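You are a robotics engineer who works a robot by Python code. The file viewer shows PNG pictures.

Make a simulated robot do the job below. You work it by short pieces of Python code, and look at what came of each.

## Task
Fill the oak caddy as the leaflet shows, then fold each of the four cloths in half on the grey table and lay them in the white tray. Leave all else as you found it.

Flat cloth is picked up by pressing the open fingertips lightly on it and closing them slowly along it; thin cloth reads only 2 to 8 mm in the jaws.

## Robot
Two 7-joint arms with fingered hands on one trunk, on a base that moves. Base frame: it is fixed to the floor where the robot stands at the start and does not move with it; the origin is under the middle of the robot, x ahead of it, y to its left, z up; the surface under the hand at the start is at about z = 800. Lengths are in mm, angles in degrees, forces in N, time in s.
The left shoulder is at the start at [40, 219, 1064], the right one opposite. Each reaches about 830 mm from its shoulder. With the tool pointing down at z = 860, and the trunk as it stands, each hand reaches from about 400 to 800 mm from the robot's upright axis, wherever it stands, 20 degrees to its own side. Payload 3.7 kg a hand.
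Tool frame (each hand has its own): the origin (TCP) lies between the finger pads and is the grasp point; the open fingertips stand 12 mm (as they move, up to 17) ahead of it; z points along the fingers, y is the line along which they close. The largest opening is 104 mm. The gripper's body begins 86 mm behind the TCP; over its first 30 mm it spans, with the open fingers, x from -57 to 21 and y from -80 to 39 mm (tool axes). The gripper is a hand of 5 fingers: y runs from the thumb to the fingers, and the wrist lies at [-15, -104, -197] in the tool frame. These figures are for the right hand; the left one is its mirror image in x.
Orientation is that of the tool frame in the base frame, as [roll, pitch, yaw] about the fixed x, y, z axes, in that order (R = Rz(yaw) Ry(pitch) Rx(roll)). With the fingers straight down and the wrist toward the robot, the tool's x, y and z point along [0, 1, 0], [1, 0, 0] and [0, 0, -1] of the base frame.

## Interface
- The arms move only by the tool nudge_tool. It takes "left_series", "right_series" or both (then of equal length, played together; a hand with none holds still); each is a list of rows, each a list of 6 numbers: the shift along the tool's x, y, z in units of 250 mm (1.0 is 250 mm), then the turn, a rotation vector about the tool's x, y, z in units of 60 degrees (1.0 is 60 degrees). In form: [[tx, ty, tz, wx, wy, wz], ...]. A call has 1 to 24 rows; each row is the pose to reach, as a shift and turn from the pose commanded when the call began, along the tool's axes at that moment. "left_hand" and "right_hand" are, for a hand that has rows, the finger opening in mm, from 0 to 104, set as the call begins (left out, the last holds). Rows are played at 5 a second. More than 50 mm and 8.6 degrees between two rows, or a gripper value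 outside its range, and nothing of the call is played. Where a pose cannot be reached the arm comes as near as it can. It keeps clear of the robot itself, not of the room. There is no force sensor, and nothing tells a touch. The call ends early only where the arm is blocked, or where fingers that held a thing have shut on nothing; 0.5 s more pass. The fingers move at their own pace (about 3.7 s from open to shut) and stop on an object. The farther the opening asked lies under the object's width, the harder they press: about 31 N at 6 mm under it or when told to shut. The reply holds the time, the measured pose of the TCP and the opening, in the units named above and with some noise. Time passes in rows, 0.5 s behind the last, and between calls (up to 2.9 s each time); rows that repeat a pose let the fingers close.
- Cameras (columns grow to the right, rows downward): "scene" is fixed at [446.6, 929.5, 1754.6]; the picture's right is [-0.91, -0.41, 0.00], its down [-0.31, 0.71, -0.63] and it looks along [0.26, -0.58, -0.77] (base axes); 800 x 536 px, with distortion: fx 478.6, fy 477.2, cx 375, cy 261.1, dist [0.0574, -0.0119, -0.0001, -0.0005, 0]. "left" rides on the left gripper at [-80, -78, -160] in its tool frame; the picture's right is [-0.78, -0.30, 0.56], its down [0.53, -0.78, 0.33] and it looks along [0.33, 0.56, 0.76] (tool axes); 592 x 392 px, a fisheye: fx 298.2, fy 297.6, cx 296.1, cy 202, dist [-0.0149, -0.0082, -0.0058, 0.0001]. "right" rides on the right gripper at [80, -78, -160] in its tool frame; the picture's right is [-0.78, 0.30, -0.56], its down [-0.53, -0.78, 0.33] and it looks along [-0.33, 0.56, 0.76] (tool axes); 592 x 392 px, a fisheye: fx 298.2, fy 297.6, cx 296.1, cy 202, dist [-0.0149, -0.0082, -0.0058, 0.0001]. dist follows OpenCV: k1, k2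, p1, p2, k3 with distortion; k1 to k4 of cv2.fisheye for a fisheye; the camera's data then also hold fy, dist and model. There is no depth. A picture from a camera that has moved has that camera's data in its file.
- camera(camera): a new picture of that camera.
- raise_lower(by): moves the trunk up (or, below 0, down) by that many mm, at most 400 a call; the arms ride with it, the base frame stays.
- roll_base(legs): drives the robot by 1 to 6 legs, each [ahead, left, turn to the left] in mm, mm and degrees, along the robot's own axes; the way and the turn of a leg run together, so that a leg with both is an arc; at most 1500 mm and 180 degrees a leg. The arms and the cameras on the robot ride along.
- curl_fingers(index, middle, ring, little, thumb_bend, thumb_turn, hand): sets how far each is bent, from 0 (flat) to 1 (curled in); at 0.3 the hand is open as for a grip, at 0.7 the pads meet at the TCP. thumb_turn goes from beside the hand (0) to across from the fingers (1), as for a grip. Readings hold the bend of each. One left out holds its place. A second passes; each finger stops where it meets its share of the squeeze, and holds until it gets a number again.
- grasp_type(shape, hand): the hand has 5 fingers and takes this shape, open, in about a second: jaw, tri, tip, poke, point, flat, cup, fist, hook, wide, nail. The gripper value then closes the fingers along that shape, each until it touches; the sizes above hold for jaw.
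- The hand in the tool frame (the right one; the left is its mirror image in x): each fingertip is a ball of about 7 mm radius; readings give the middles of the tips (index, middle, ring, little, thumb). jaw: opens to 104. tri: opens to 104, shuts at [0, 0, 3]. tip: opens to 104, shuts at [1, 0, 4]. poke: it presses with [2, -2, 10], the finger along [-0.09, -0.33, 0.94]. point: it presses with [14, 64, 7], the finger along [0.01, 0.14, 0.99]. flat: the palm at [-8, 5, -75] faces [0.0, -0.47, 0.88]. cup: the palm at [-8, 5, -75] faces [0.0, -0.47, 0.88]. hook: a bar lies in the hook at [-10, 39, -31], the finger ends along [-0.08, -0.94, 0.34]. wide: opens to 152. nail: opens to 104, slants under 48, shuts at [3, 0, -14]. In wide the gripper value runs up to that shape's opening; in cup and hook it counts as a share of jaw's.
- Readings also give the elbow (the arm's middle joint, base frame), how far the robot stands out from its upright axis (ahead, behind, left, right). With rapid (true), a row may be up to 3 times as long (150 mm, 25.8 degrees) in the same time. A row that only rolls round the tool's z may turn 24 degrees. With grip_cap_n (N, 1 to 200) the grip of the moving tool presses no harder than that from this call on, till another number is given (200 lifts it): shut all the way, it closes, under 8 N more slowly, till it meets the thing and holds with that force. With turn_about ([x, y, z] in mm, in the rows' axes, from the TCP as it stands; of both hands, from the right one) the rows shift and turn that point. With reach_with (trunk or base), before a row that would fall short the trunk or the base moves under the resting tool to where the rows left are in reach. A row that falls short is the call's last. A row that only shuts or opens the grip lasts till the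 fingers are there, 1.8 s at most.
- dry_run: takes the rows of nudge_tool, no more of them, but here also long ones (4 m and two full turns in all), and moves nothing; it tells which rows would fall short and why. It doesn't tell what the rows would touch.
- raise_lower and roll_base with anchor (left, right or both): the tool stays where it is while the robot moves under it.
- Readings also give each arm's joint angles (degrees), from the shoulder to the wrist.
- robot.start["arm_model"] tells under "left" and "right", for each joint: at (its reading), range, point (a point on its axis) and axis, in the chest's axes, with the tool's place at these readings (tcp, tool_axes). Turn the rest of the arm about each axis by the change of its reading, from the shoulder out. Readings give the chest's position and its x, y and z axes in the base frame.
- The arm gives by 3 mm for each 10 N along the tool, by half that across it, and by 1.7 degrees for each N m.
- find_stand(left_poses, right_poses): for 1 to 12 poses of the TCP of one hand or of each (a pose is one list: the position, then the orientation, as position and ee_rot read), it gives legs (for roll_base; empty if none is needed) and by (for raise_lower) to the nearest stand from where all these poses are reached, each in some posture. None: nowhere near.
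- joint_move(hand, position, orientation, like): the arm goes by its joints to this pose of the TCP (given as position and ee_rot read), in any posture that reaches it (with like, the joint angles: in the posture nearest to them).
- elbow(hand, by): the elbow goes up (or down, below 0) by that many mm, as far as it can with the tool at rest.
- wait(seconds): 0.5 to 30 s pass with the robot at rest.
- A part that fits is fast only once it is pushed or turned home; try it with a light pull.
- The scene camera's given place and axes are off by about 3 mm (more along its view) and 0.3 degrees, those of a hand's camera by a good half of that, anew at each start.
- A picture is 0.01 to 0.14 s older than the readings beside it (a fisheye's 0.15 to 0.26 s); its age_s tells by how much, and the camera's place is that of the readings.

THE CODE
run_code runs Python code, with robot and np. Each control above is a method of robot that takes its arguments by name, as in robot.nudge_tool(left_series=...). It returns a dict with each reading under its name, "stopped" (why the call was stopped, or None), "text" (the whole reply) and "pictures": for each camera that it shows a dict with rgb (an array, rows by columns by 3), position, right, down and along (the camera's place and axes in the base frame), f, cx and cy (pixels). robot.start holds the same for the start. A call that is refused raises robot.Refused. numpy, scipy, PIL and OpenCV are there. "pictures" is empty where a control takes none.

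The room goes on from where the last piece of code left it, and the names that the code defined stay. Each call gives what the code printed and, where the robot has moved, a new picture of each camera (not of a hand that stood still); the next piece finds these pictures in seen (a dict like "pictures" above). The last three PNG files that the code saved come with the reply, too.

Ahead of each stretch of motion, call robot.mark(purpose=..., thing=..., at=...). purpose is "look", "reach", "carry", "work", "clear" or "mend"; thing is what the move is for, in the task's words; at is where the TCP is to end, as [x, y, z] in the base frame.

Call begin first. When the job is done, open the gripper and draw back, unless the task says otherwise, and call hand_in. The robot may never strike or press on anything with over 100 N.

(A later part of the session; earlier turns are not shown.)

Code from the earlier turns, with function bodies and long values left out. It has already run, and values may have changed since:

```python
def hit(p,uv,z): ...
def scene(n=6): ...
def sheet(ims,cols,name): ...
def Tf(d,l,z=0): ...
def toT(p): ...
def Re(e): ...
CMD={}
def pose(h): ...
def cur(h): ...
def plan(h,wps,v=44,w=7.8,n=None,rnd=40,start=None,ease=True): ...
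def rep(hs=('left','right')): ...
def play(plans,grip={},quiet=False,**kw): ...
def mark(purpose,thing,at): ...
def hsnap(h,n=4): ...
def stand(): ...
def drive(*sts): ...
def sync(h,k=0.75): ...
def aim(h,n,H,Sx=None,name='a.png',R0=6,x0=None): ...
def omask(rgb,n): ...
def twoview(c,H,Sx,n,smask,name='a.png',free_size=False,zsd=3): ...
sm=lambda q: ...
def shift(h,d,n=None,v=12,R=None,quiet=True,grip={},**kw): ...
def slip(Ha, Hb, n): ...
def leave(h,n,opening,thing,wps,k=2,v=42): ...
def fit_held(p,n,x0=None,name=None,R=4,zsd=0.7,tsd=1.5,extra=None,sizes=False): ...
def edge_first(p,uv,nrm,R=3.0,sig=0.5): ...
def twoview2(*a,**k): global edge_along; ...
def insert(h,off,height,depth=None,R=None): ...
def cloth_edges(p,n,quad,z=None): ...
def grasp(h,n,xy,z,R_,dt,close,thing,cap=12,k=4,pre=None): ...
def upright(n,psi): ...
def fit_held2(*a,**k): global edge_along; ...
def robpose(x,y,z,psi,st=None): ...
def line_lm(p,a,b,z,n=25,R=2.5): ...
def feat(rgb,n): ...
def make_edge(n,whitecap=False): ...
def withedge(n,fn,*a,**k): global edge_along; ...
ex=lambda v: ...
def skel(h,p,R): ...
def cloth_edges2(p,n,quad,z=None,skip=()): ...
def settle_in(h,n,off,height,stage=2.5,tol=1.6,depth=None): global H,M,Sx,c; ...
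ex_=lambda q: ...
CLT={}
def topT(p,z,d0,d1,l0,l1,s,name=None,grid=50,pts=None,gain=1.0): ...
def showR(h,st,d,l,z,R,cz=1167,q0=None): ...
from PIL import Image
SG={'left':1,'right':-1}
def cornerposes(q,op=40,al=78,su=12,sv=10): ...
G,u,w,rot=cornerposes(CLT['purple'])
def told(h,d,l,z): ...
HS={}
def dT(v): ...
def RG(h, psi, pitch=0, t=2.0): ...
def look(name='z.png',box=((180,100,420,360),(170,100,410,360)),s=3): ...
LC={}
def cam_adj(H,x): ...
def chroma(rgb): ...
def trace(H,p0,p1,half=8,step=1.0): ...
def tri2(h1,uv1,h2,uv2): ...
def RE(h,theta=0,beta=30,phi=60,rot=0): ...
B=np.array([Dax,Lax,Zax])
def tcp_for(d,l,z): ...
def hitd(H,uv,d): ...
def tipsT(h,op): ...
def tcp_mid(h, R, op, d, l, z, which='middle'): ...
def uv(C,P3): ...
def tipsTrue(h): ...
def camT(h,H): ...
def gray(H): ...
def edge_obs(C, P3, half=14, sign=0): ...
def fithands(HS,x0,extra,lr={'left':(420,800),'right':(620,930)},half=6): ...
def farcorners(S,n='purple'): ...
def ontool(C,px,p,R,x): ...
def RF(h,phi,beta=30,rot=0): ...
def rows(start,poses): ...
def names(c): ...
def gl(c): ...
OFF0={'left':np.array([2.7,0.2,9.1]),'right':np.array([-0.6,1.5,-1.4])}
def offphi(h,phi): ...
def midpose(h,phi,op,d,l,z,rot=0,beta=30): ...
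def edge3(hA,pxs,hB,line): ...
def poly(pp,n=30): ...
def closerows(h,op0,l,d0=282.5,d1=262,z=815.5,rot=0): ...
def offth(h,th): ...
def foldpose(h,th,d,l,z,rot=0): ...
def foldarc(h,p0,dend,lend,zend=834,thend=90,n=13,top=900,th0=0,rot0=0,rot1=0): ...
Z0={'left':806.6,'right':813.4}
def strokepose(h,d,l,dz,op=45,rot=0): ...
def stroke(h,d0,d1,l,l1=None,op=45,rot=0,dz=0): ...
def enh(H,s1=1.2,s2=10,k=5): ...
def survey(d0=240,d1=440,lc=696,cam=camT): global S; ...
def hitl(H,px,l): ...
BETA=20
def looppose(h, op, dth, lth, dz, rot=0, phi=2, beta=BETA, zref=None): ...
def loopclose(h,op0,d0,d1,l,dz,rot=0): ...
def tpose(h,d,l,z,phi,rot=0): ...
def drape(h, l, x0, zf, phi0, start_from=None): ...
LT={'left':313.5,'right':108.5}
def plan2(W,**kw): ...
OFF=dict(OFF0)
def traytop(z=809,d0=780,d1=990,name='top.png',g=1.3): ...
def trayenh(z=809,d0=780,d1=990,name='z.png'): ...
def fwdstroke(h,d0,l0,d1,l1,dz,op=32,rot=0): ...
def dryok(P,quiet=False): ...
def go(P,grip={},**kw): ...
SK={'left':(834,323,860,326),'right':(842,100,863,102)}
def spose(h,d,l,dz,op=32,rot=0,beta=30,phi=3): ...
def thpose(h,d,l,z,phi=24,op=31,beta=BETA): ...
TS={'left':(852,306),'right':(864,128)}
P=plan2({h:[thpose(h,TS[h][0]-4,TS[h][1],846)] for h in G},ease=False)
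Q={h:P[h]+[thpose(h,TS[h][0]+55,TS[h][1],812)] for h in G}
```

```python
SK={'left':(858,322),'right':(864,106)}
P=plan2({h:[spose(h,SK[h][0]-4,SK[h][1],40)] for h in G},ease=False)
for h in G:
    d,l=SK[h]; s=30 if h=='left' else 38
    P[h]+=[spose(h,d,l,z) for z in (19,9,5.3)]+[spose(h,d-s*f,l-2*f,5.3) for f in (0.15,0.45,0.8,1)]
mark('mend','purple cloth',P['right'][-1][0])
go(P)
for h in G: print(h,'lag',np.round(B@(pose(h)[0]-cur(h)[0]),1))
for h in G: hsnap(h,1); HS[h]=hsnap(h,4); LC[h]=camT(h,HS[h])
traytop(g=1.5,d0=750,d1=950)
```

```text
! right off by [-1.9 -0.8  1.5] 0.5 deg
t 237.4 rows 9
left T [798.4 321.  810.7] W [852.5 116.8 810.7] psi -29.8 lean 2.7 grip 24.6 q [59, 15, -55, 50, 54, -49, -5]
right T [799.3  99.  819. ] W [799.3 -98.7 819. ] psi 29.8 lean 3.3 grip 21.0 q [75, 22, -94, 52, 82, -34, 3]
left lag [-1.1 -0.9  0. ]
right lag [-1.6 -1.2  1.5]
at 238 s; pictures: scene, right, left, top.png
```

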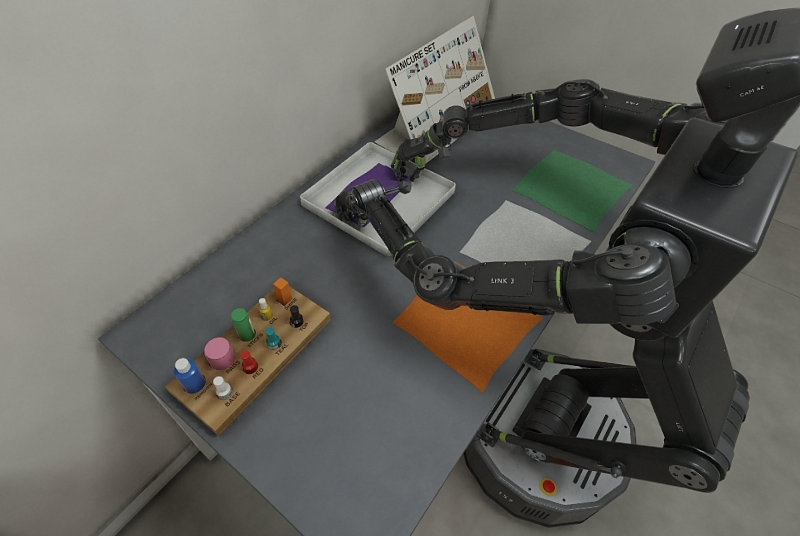

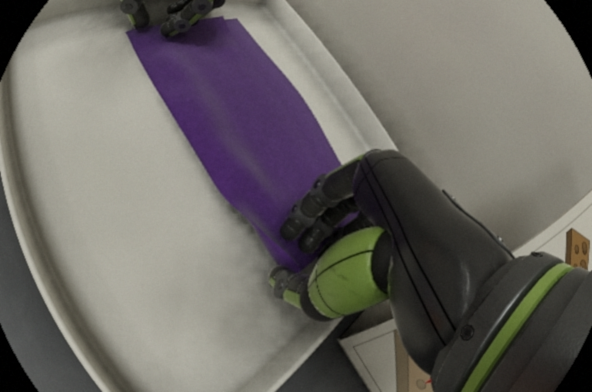

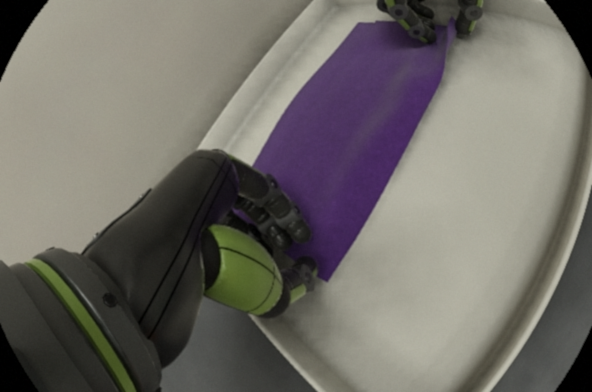

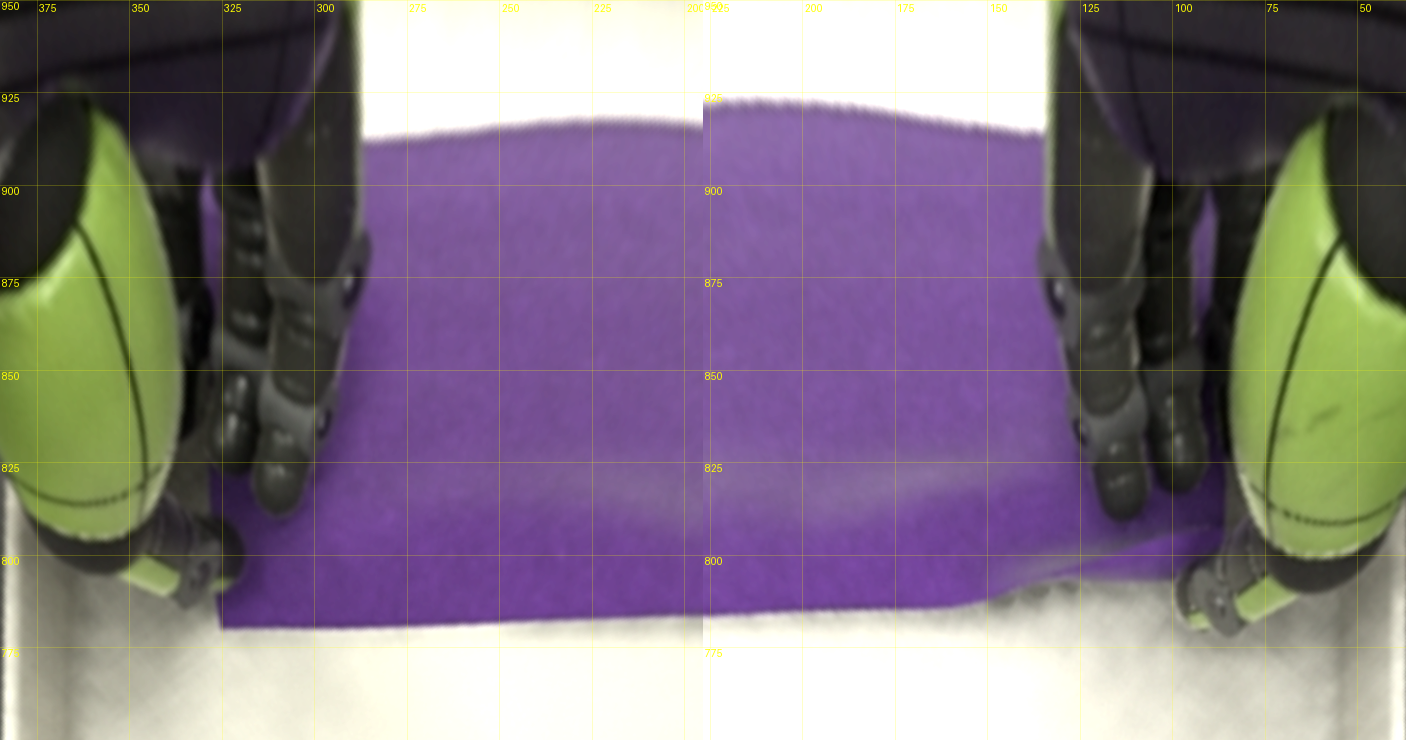

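```python
P={}
for h,(d0,l,s) in (('left',(828,320,77)),('right',(826,104,90))):
    n=7; fs=[0.5*(i/n)+0.5*(0.5-0.5*np.cos(np.pi*i/n)) for i in range(1,n+1)]
    P[h]=[spose(h,d0-s*f,l,5.6,phi=3-3*min(1,(i+1)/2)) for i,f in enumerate(fs)]
    P[h]+=[spose(h,d0-s,l,13,phi=0),spose(h,d0-s+6,l,32,phi=0,beta=26),spose(h,785,l,48,phi=0,beta=19),spose(h,820,l,52,phi=0,beta=12)]
mark('mend','purple cloth',P['right'][-1][0])
go(P)
for h in G: hsnap(h,1); HS[h]=hsnap(h,6); LC[h]=camT(h,HS[h])
traytop(g=1.5,d0=670,d1=870); trayenh(d0=670,d1=870)
```

```text
! right off by [-1.6 -1.5 -1.4] 0.2 deg
t 240.9 rows 11
left T [792.5 313.3 857. ] W [844.9 110.8 857. ] psi -11.8 lean 0.4 grip 29.4 q [62, 15, -56, 60, 38, -63, 26]
right T [794.7 106.6 864. ] W [796.7 -90.2 864. ] psi 11.9 lean 0.1 grip 32.4 q [82, 21, -97, 61, 64, -47, 40]
at 241 s; pictures: scene, right, left, top.png, z.png
```

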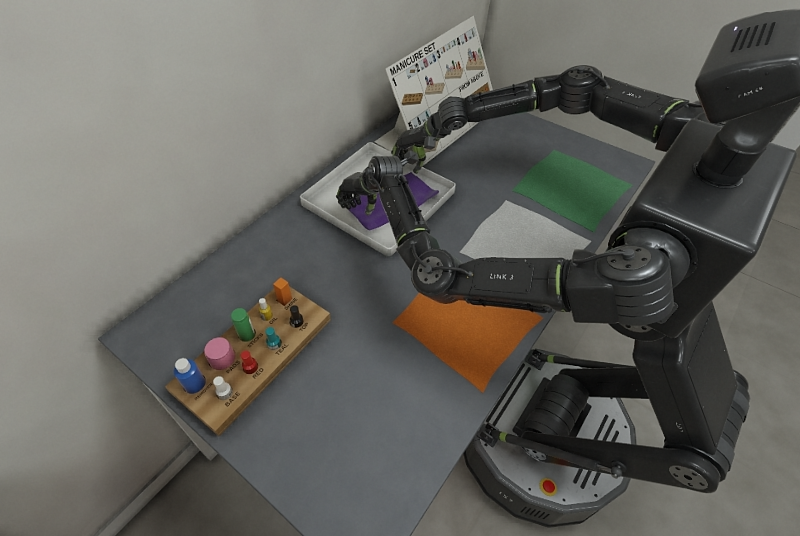

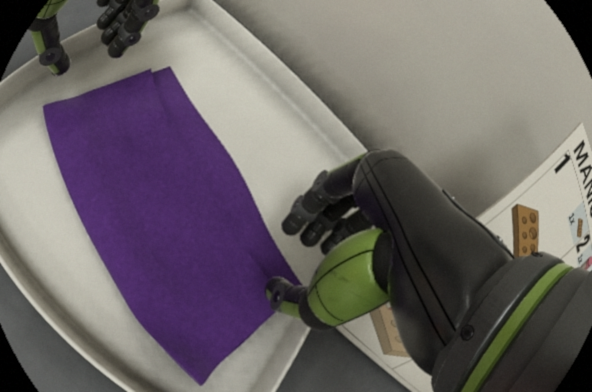

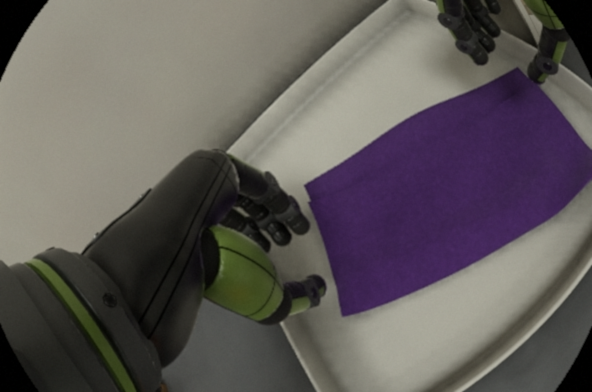

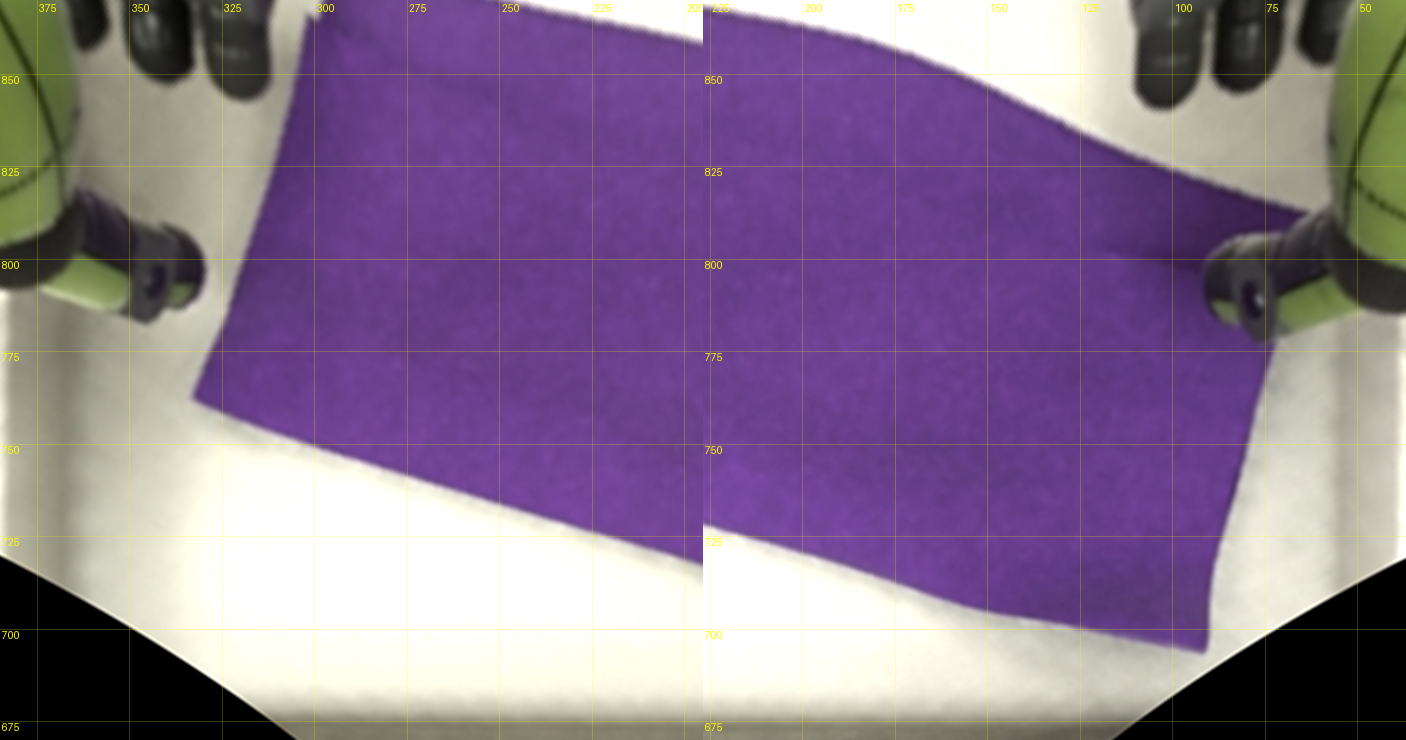

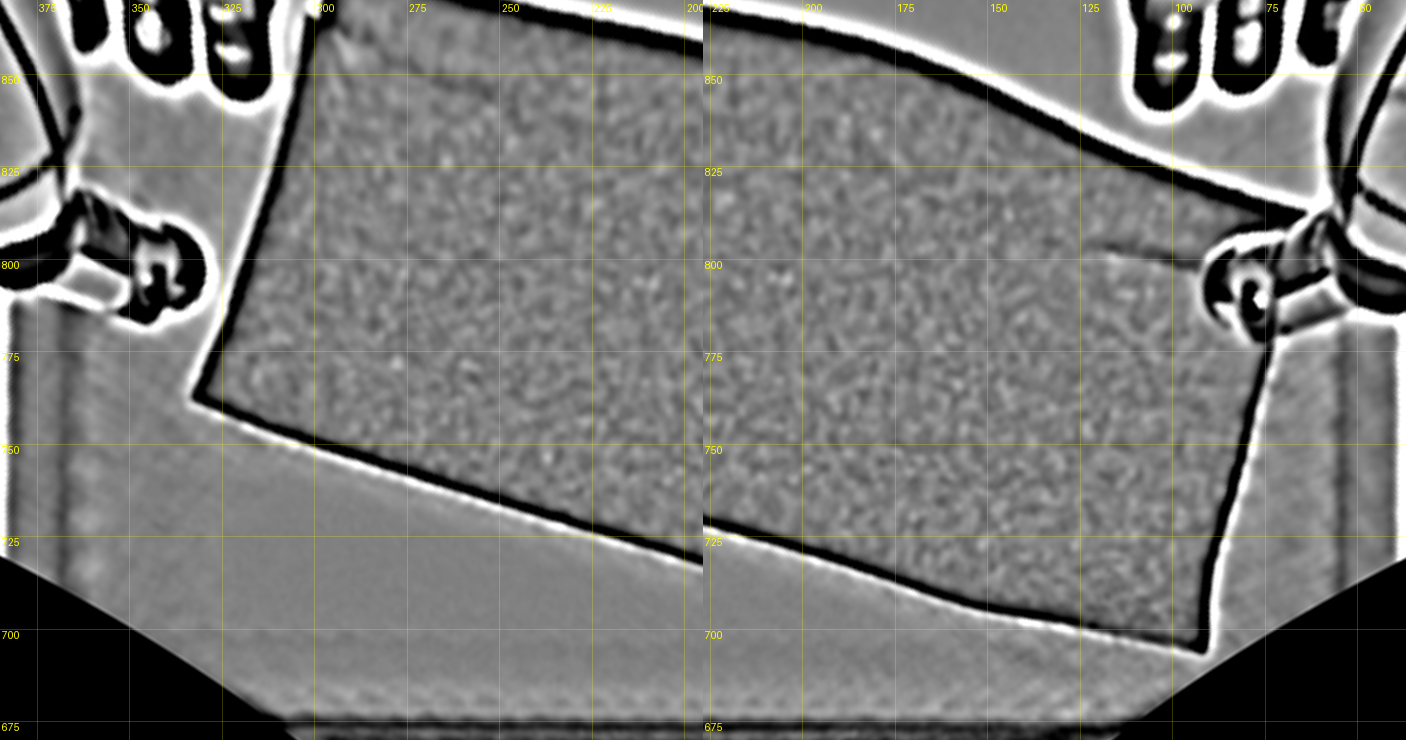

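```python
DZ={'left':3.2,'right':4.2}
SK={'left':(807,290,760,307),'right':(759,120,761,131)}
P={}
for h in G:
    d0,l0,d1,l1=SK[h]; sp=lambda d,l,z,b=20: spose(h,d,l,z,phi=0,beta=b)
    t=toT(tipsTrue(h)[1]); n=6; fs=[0.5*(i/n)+0.5*(0.5-0.5*np.cos(np.pi*i/n)) for i in range(n+1)]
    P[h]=[sp(t[0]+(d0-t[0])*0.45,t[1]+(l0-t[1])*0.45,44,16),sp(t[0]+(d0-t[0])*0.9,t[1]+(l0-t[1])*0.9,28),sp(d0,l0,14),sp(d0,l0,7)]+[sp(d0+(d1-d0)*f,l0+(l1-l0)*f,DZ[h]) for f in fs]
    le={'left':305,'right':116}[h]
    P[h]+=[sp(d1,l1,12),sp(d1+8,l1,30),sp(792,(l1+le)/2,44,18),sp(815,le,46,16)]
mark('mend','purple cloth',P['right'][-1][0])
go(P)
for h in G: hsnap(h,1); HS[h]=hsnap(h,8); LC[h]=camT(h,HS[h])
traytop(z=807,g=1.5,d0=670,d1=870); trayenh(z=807,d0=670,d1=870)
```

```text
! right off by [-2.4 -0.9  0.1] 0.1 deg
t 244.4 rows 15
left T [786.7 300.5 852.8] W [836.2  99.8 852.8] psi -16.0 lean 0.5 grip 29.1 q [61, 14, -56, 61, 39, -62, 22]
right T [788.4 117.3 859.5] W [793.2 -78.3 859.5] psi 15.9 lean 0.0 grip 30.0 q [81, 21, -96, 61, 66, -45, 36]
at 244 s; pictures: scene, right, left, top.png, z.png
```

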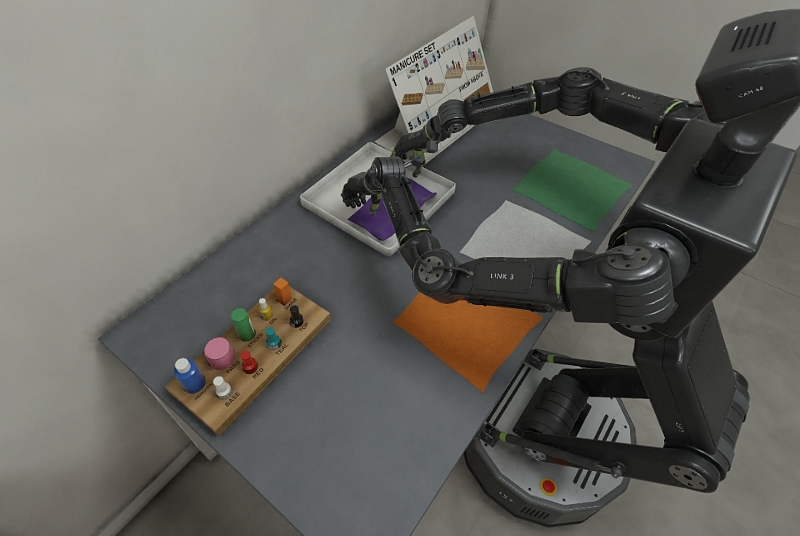

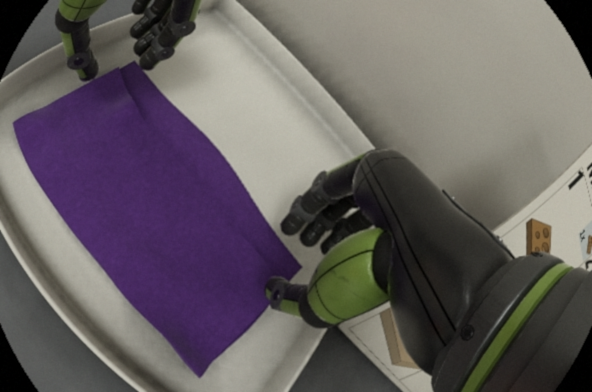

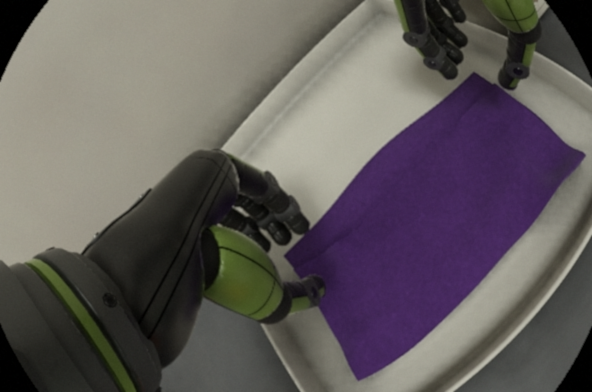

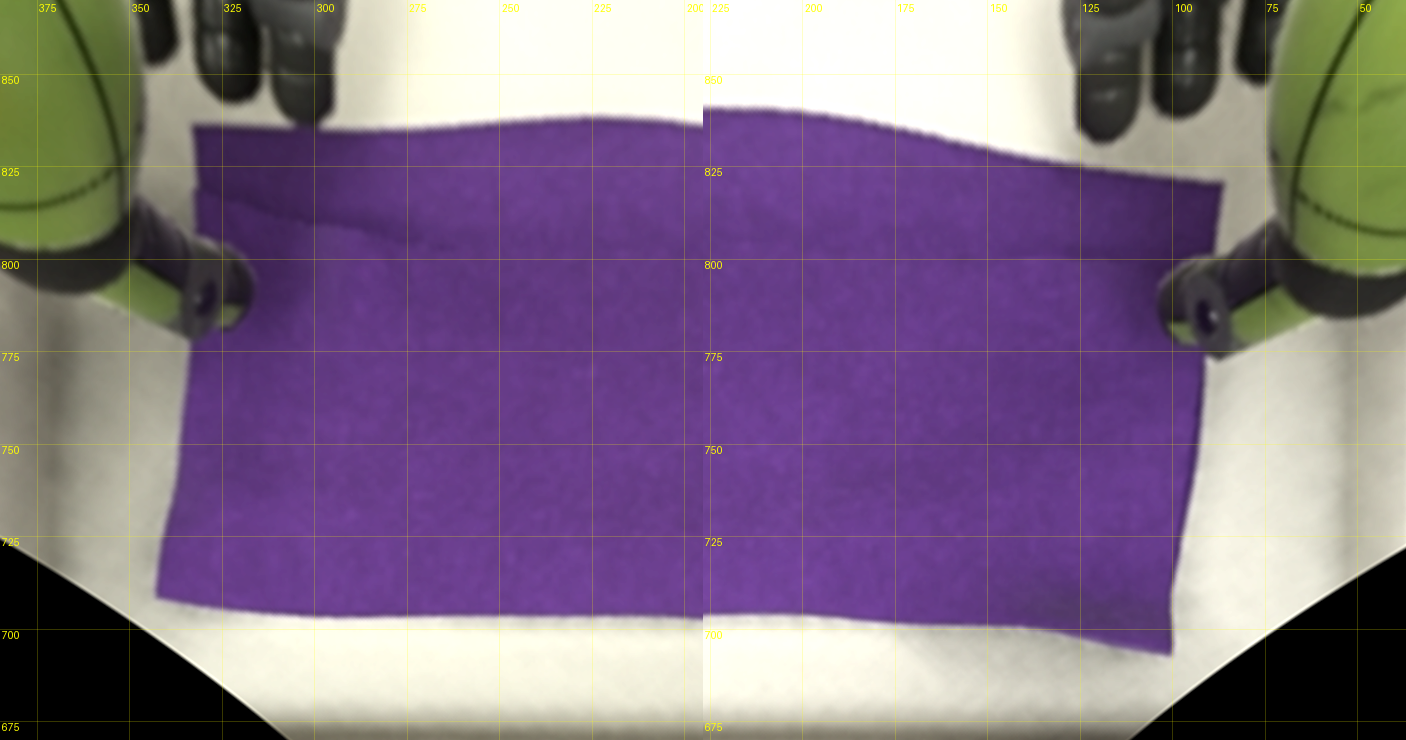

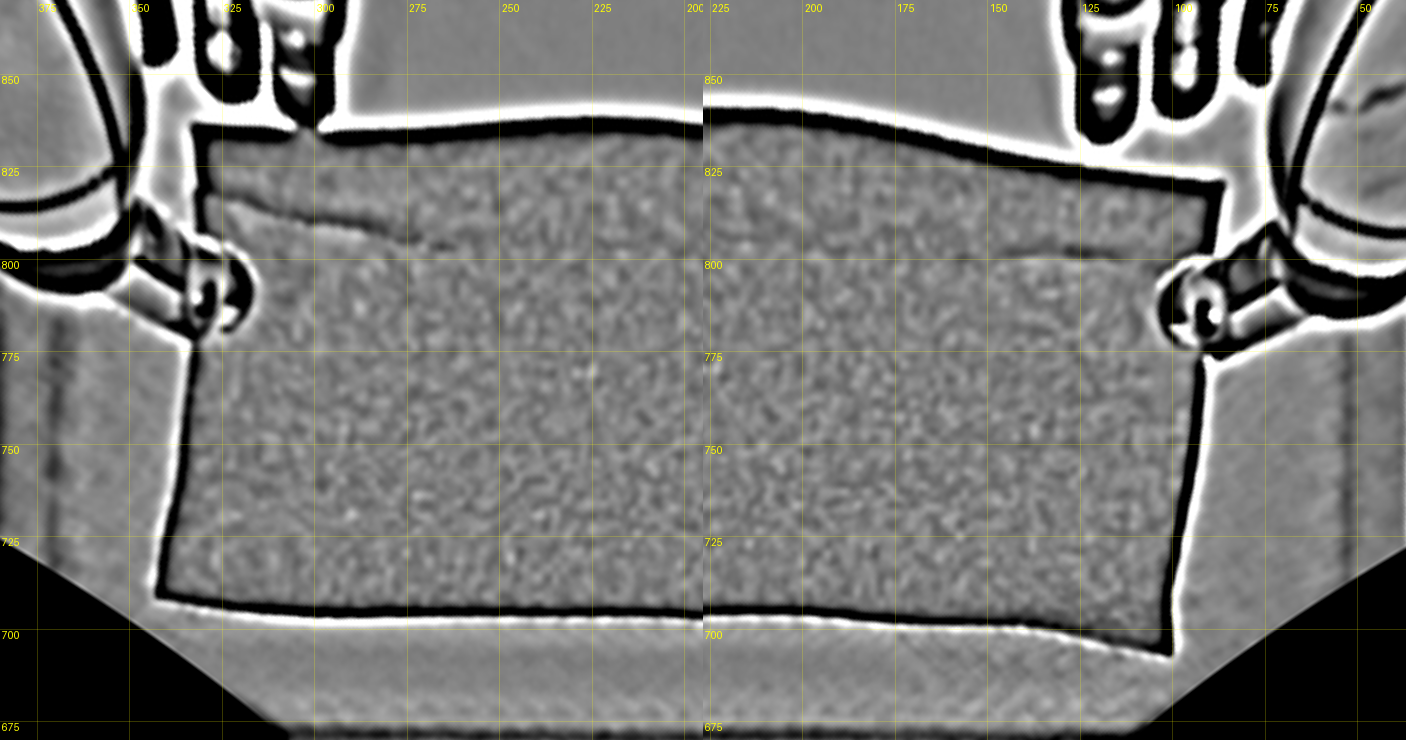

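```python
S=scene(6); Image.fromarray(S['rgb']).resize((1600,1072),Image.LANCZOS).save('s.png')
OFF.update(OFF0) if isinstance(OFF,dict) else None
for h in G: hsnap(h,1); HS[h]=hsnap(h,6); LC[h]=camT(h,HS[h])
traytop(809,660,990,'top.png')
sheet([Image.fromarray(HS['left']['rgb']),Image.fromarray(HS['right']['rgb'])],2,'z.png')
rep()
```

```text
left T [786.7 300.5 852.8] W [836.2  99.8 852.8] psi -16.0 lean 0.5 grip 29.1 q [61, 14, -56, 61, 39, -62, 22]
right T [788.4 117.3 859.5] W [793.2 -78.3 859.5] psi 15.9 lean 0.0 grip 30.0 q [81, 21, -96, 61, 66, -45, 36]
at 244 s; pictures: s.png, top.png, z.png
```

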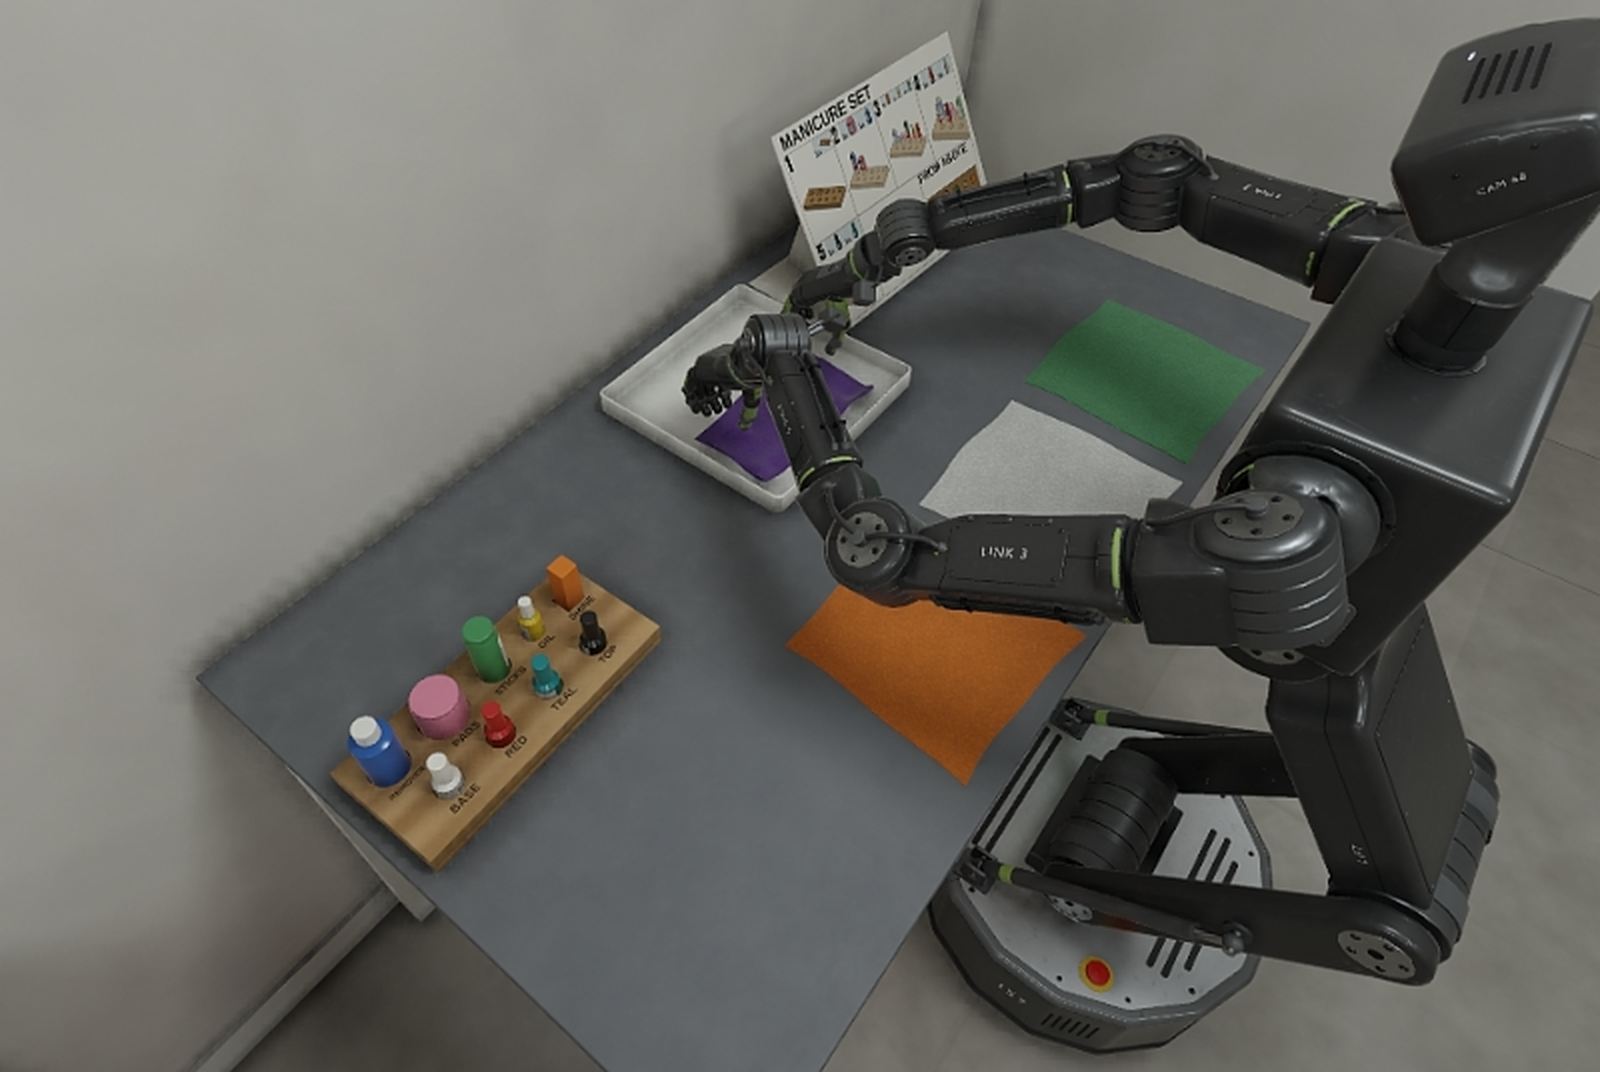

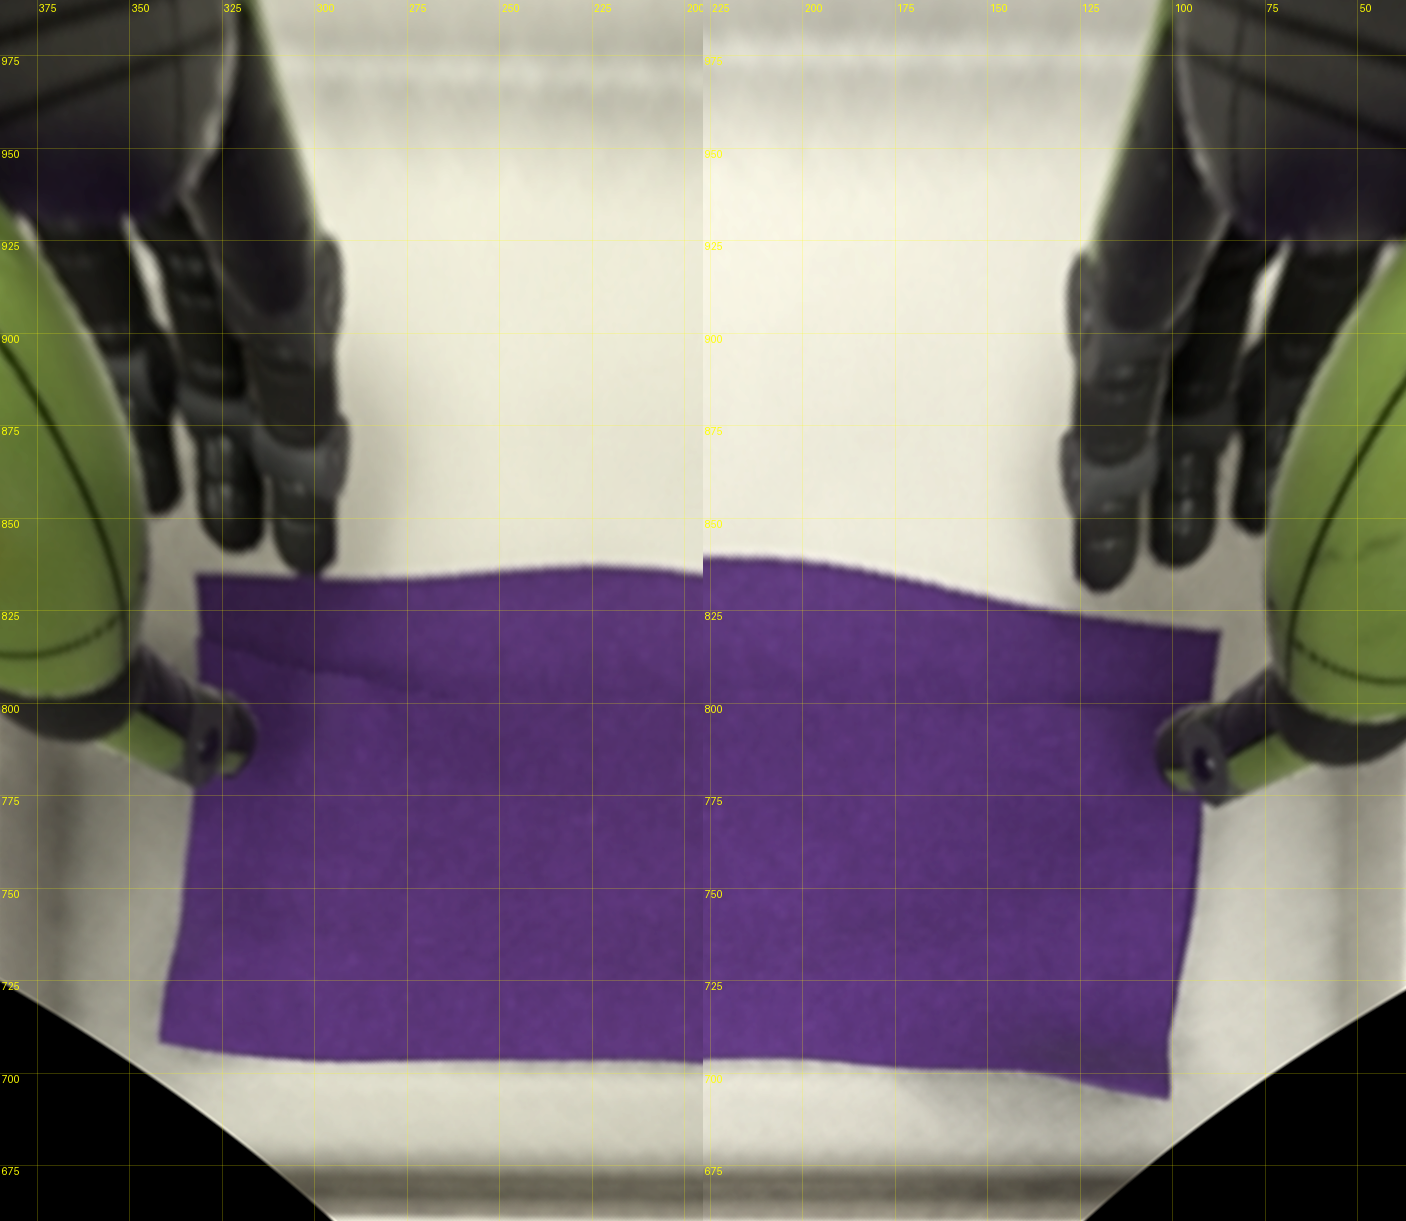

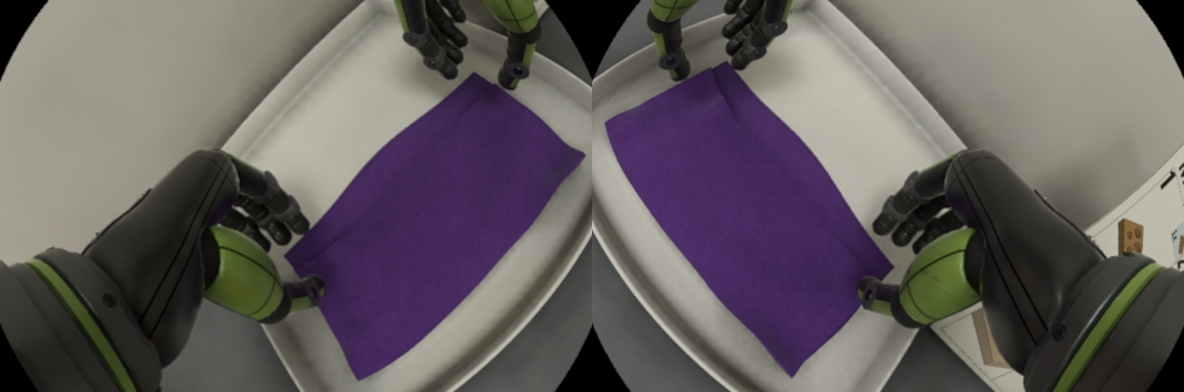

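```python
for x0,ph in ((950,45),(965,45),(965,55),(975,55)):
    P={h:drape(h,LT[h],x0,806,ph) for h in G}
    print(x0,ph,dryok(P,True))
```

```text
950 45 True
right hand would fall short: row 2 (row 2: the arm is stretched; short by 11.0 mm and 0.0 degrees; another posture of the arm reaches the last pose; with reach_with the robot looks for a place from which the rows are in reach)

965 45 False
right hand would fall short: row 2 (row 2: the arm is stretched; short by 15.0 mm and 0.0 degrees; another posture of the arm reaches the last pose; with reach_with the robot looks for a place from which the rows are in reach)

965 55 False
left hand would fall short: row 1, 2, 3, 9 (row 1: the arm is stretched; short by 9.0 mm and 3.0 degrees; the last pose is in reach with the trunk moved by -50.0 mm; with reach_with the robot looks for a place from which the rows are in reach)
right hand would fall short: row 1, 2, 3, 4, 9 (row 1: the arm is stretched; short by 13.0 mm and 4.0 degrees; the last pose is in reach with the trunk moved by -50.0 mm; with reach_with the robot looks for a place from which the rows are in reach)

975 55 False
at 244 s; pictures: scene
```

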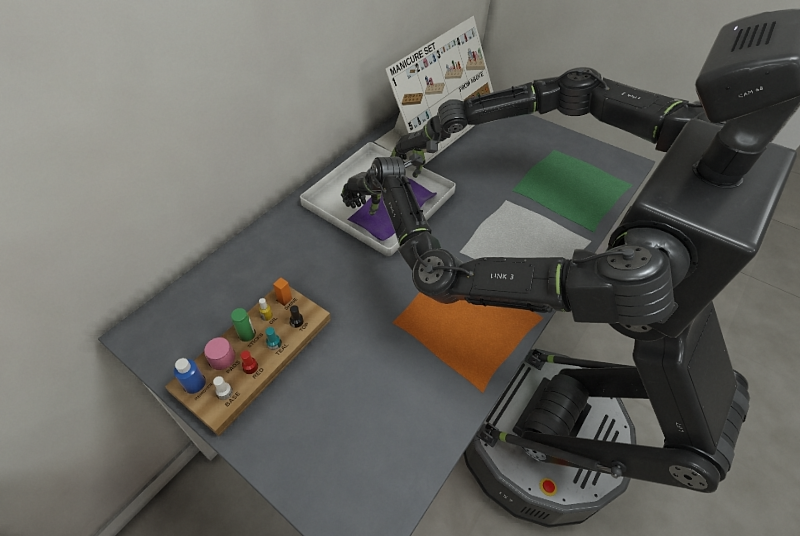

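```python
for h in G: sync(h)
def start_pts(n,back=40,ins=24):
    FL,FR,NR,NL=CLT[n]; out={}
    for h,N,F,O in (('left',NL,FL,NR),('right',NR,FR,NL)):
        u=(F-N)/np.linalg.norm(F-N); v=(O-N)/np.linalg.norm(O-N); out[h]=N+u*back+v*ins
    return out
def pregrasp(n,st1,dz=62):
    sp=start_pts(n); s0=stand(); W={}
    for h in G:
        p,R=strokepose(h,sp[h][0]+s0[0]-st1[0],sp[h][1]+s0[1]-st1[1],dz)
        c,Rc=cur(h); cT=toT(c)
        W[h]=[(Tf(cT[0]-18,cT[1],max(cT[2]+26,p[2]+8)),Rc),(p,R)]
    return W
st1=(-180,415,0)
print(start_pts('orange'))
W=pregrasp('orange',st1)
P=plan2(W,rnd=25)
for h in G: print([np.round(toT(p)).astype(int).tolist() for p,R in P[h]])
mark('clear','purple cloth',W['right'][-1][0])
go(P,{'left':45,'right':45})
sp=start_pts('orange')
mark('reach','orange cloth',strokepose('right',*sp['right'],62)[0])
drive(st1)
survey(230,560,415)
```

```text
{'left': array([327.7, 515.5]), 'right': array([313.4, 315. ])}
[[777, 301, 867], [744, 304, 877], [708, 308, 875], [671, 313, 873], [635, 317, 871], [604, 321, 869], [594, 323, 869]]
[[779, 118, 874], [743, 117, 884], [704, 115, 882], [666, 114, 880], [627, 112, 878], [594, 111, 876], [583, 110, 875]]
t 247.1 rows 7
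left T [593.5 321.2 869.1] W [653.9 166.9 869.1] psi -29.8 lean 0.2 grip 43.2 q [46, 40, -56, 114, 42, -72, 31]
right T [582.3 110.5 875.5] W [591.7 -34.7 875.5] psi 30.0 lean 0.4 grip 44.1 q [82, 47, -100, 117, 47, -53, 55]
t 250.0 stopped None stand [-179.1  418.5   -0.2] chest [-72.2, 451.0, 1172.7]
left T [290.5 522.6 869.1] W [409.1 436.1 869.1] psi -29.9 lean 0.2 grip 43.2 q [46, 40, -56, 114, 42, -72, 31]
right T [278.5 312.  875.2] W [346.1 234.8 875.2] psi 29.8 lean 0.2 grip 44.1 q [82, 47, -100, 117, 47, -53, 55]
at 250 s; pictures: scene, right, left, top.png, z.png
```

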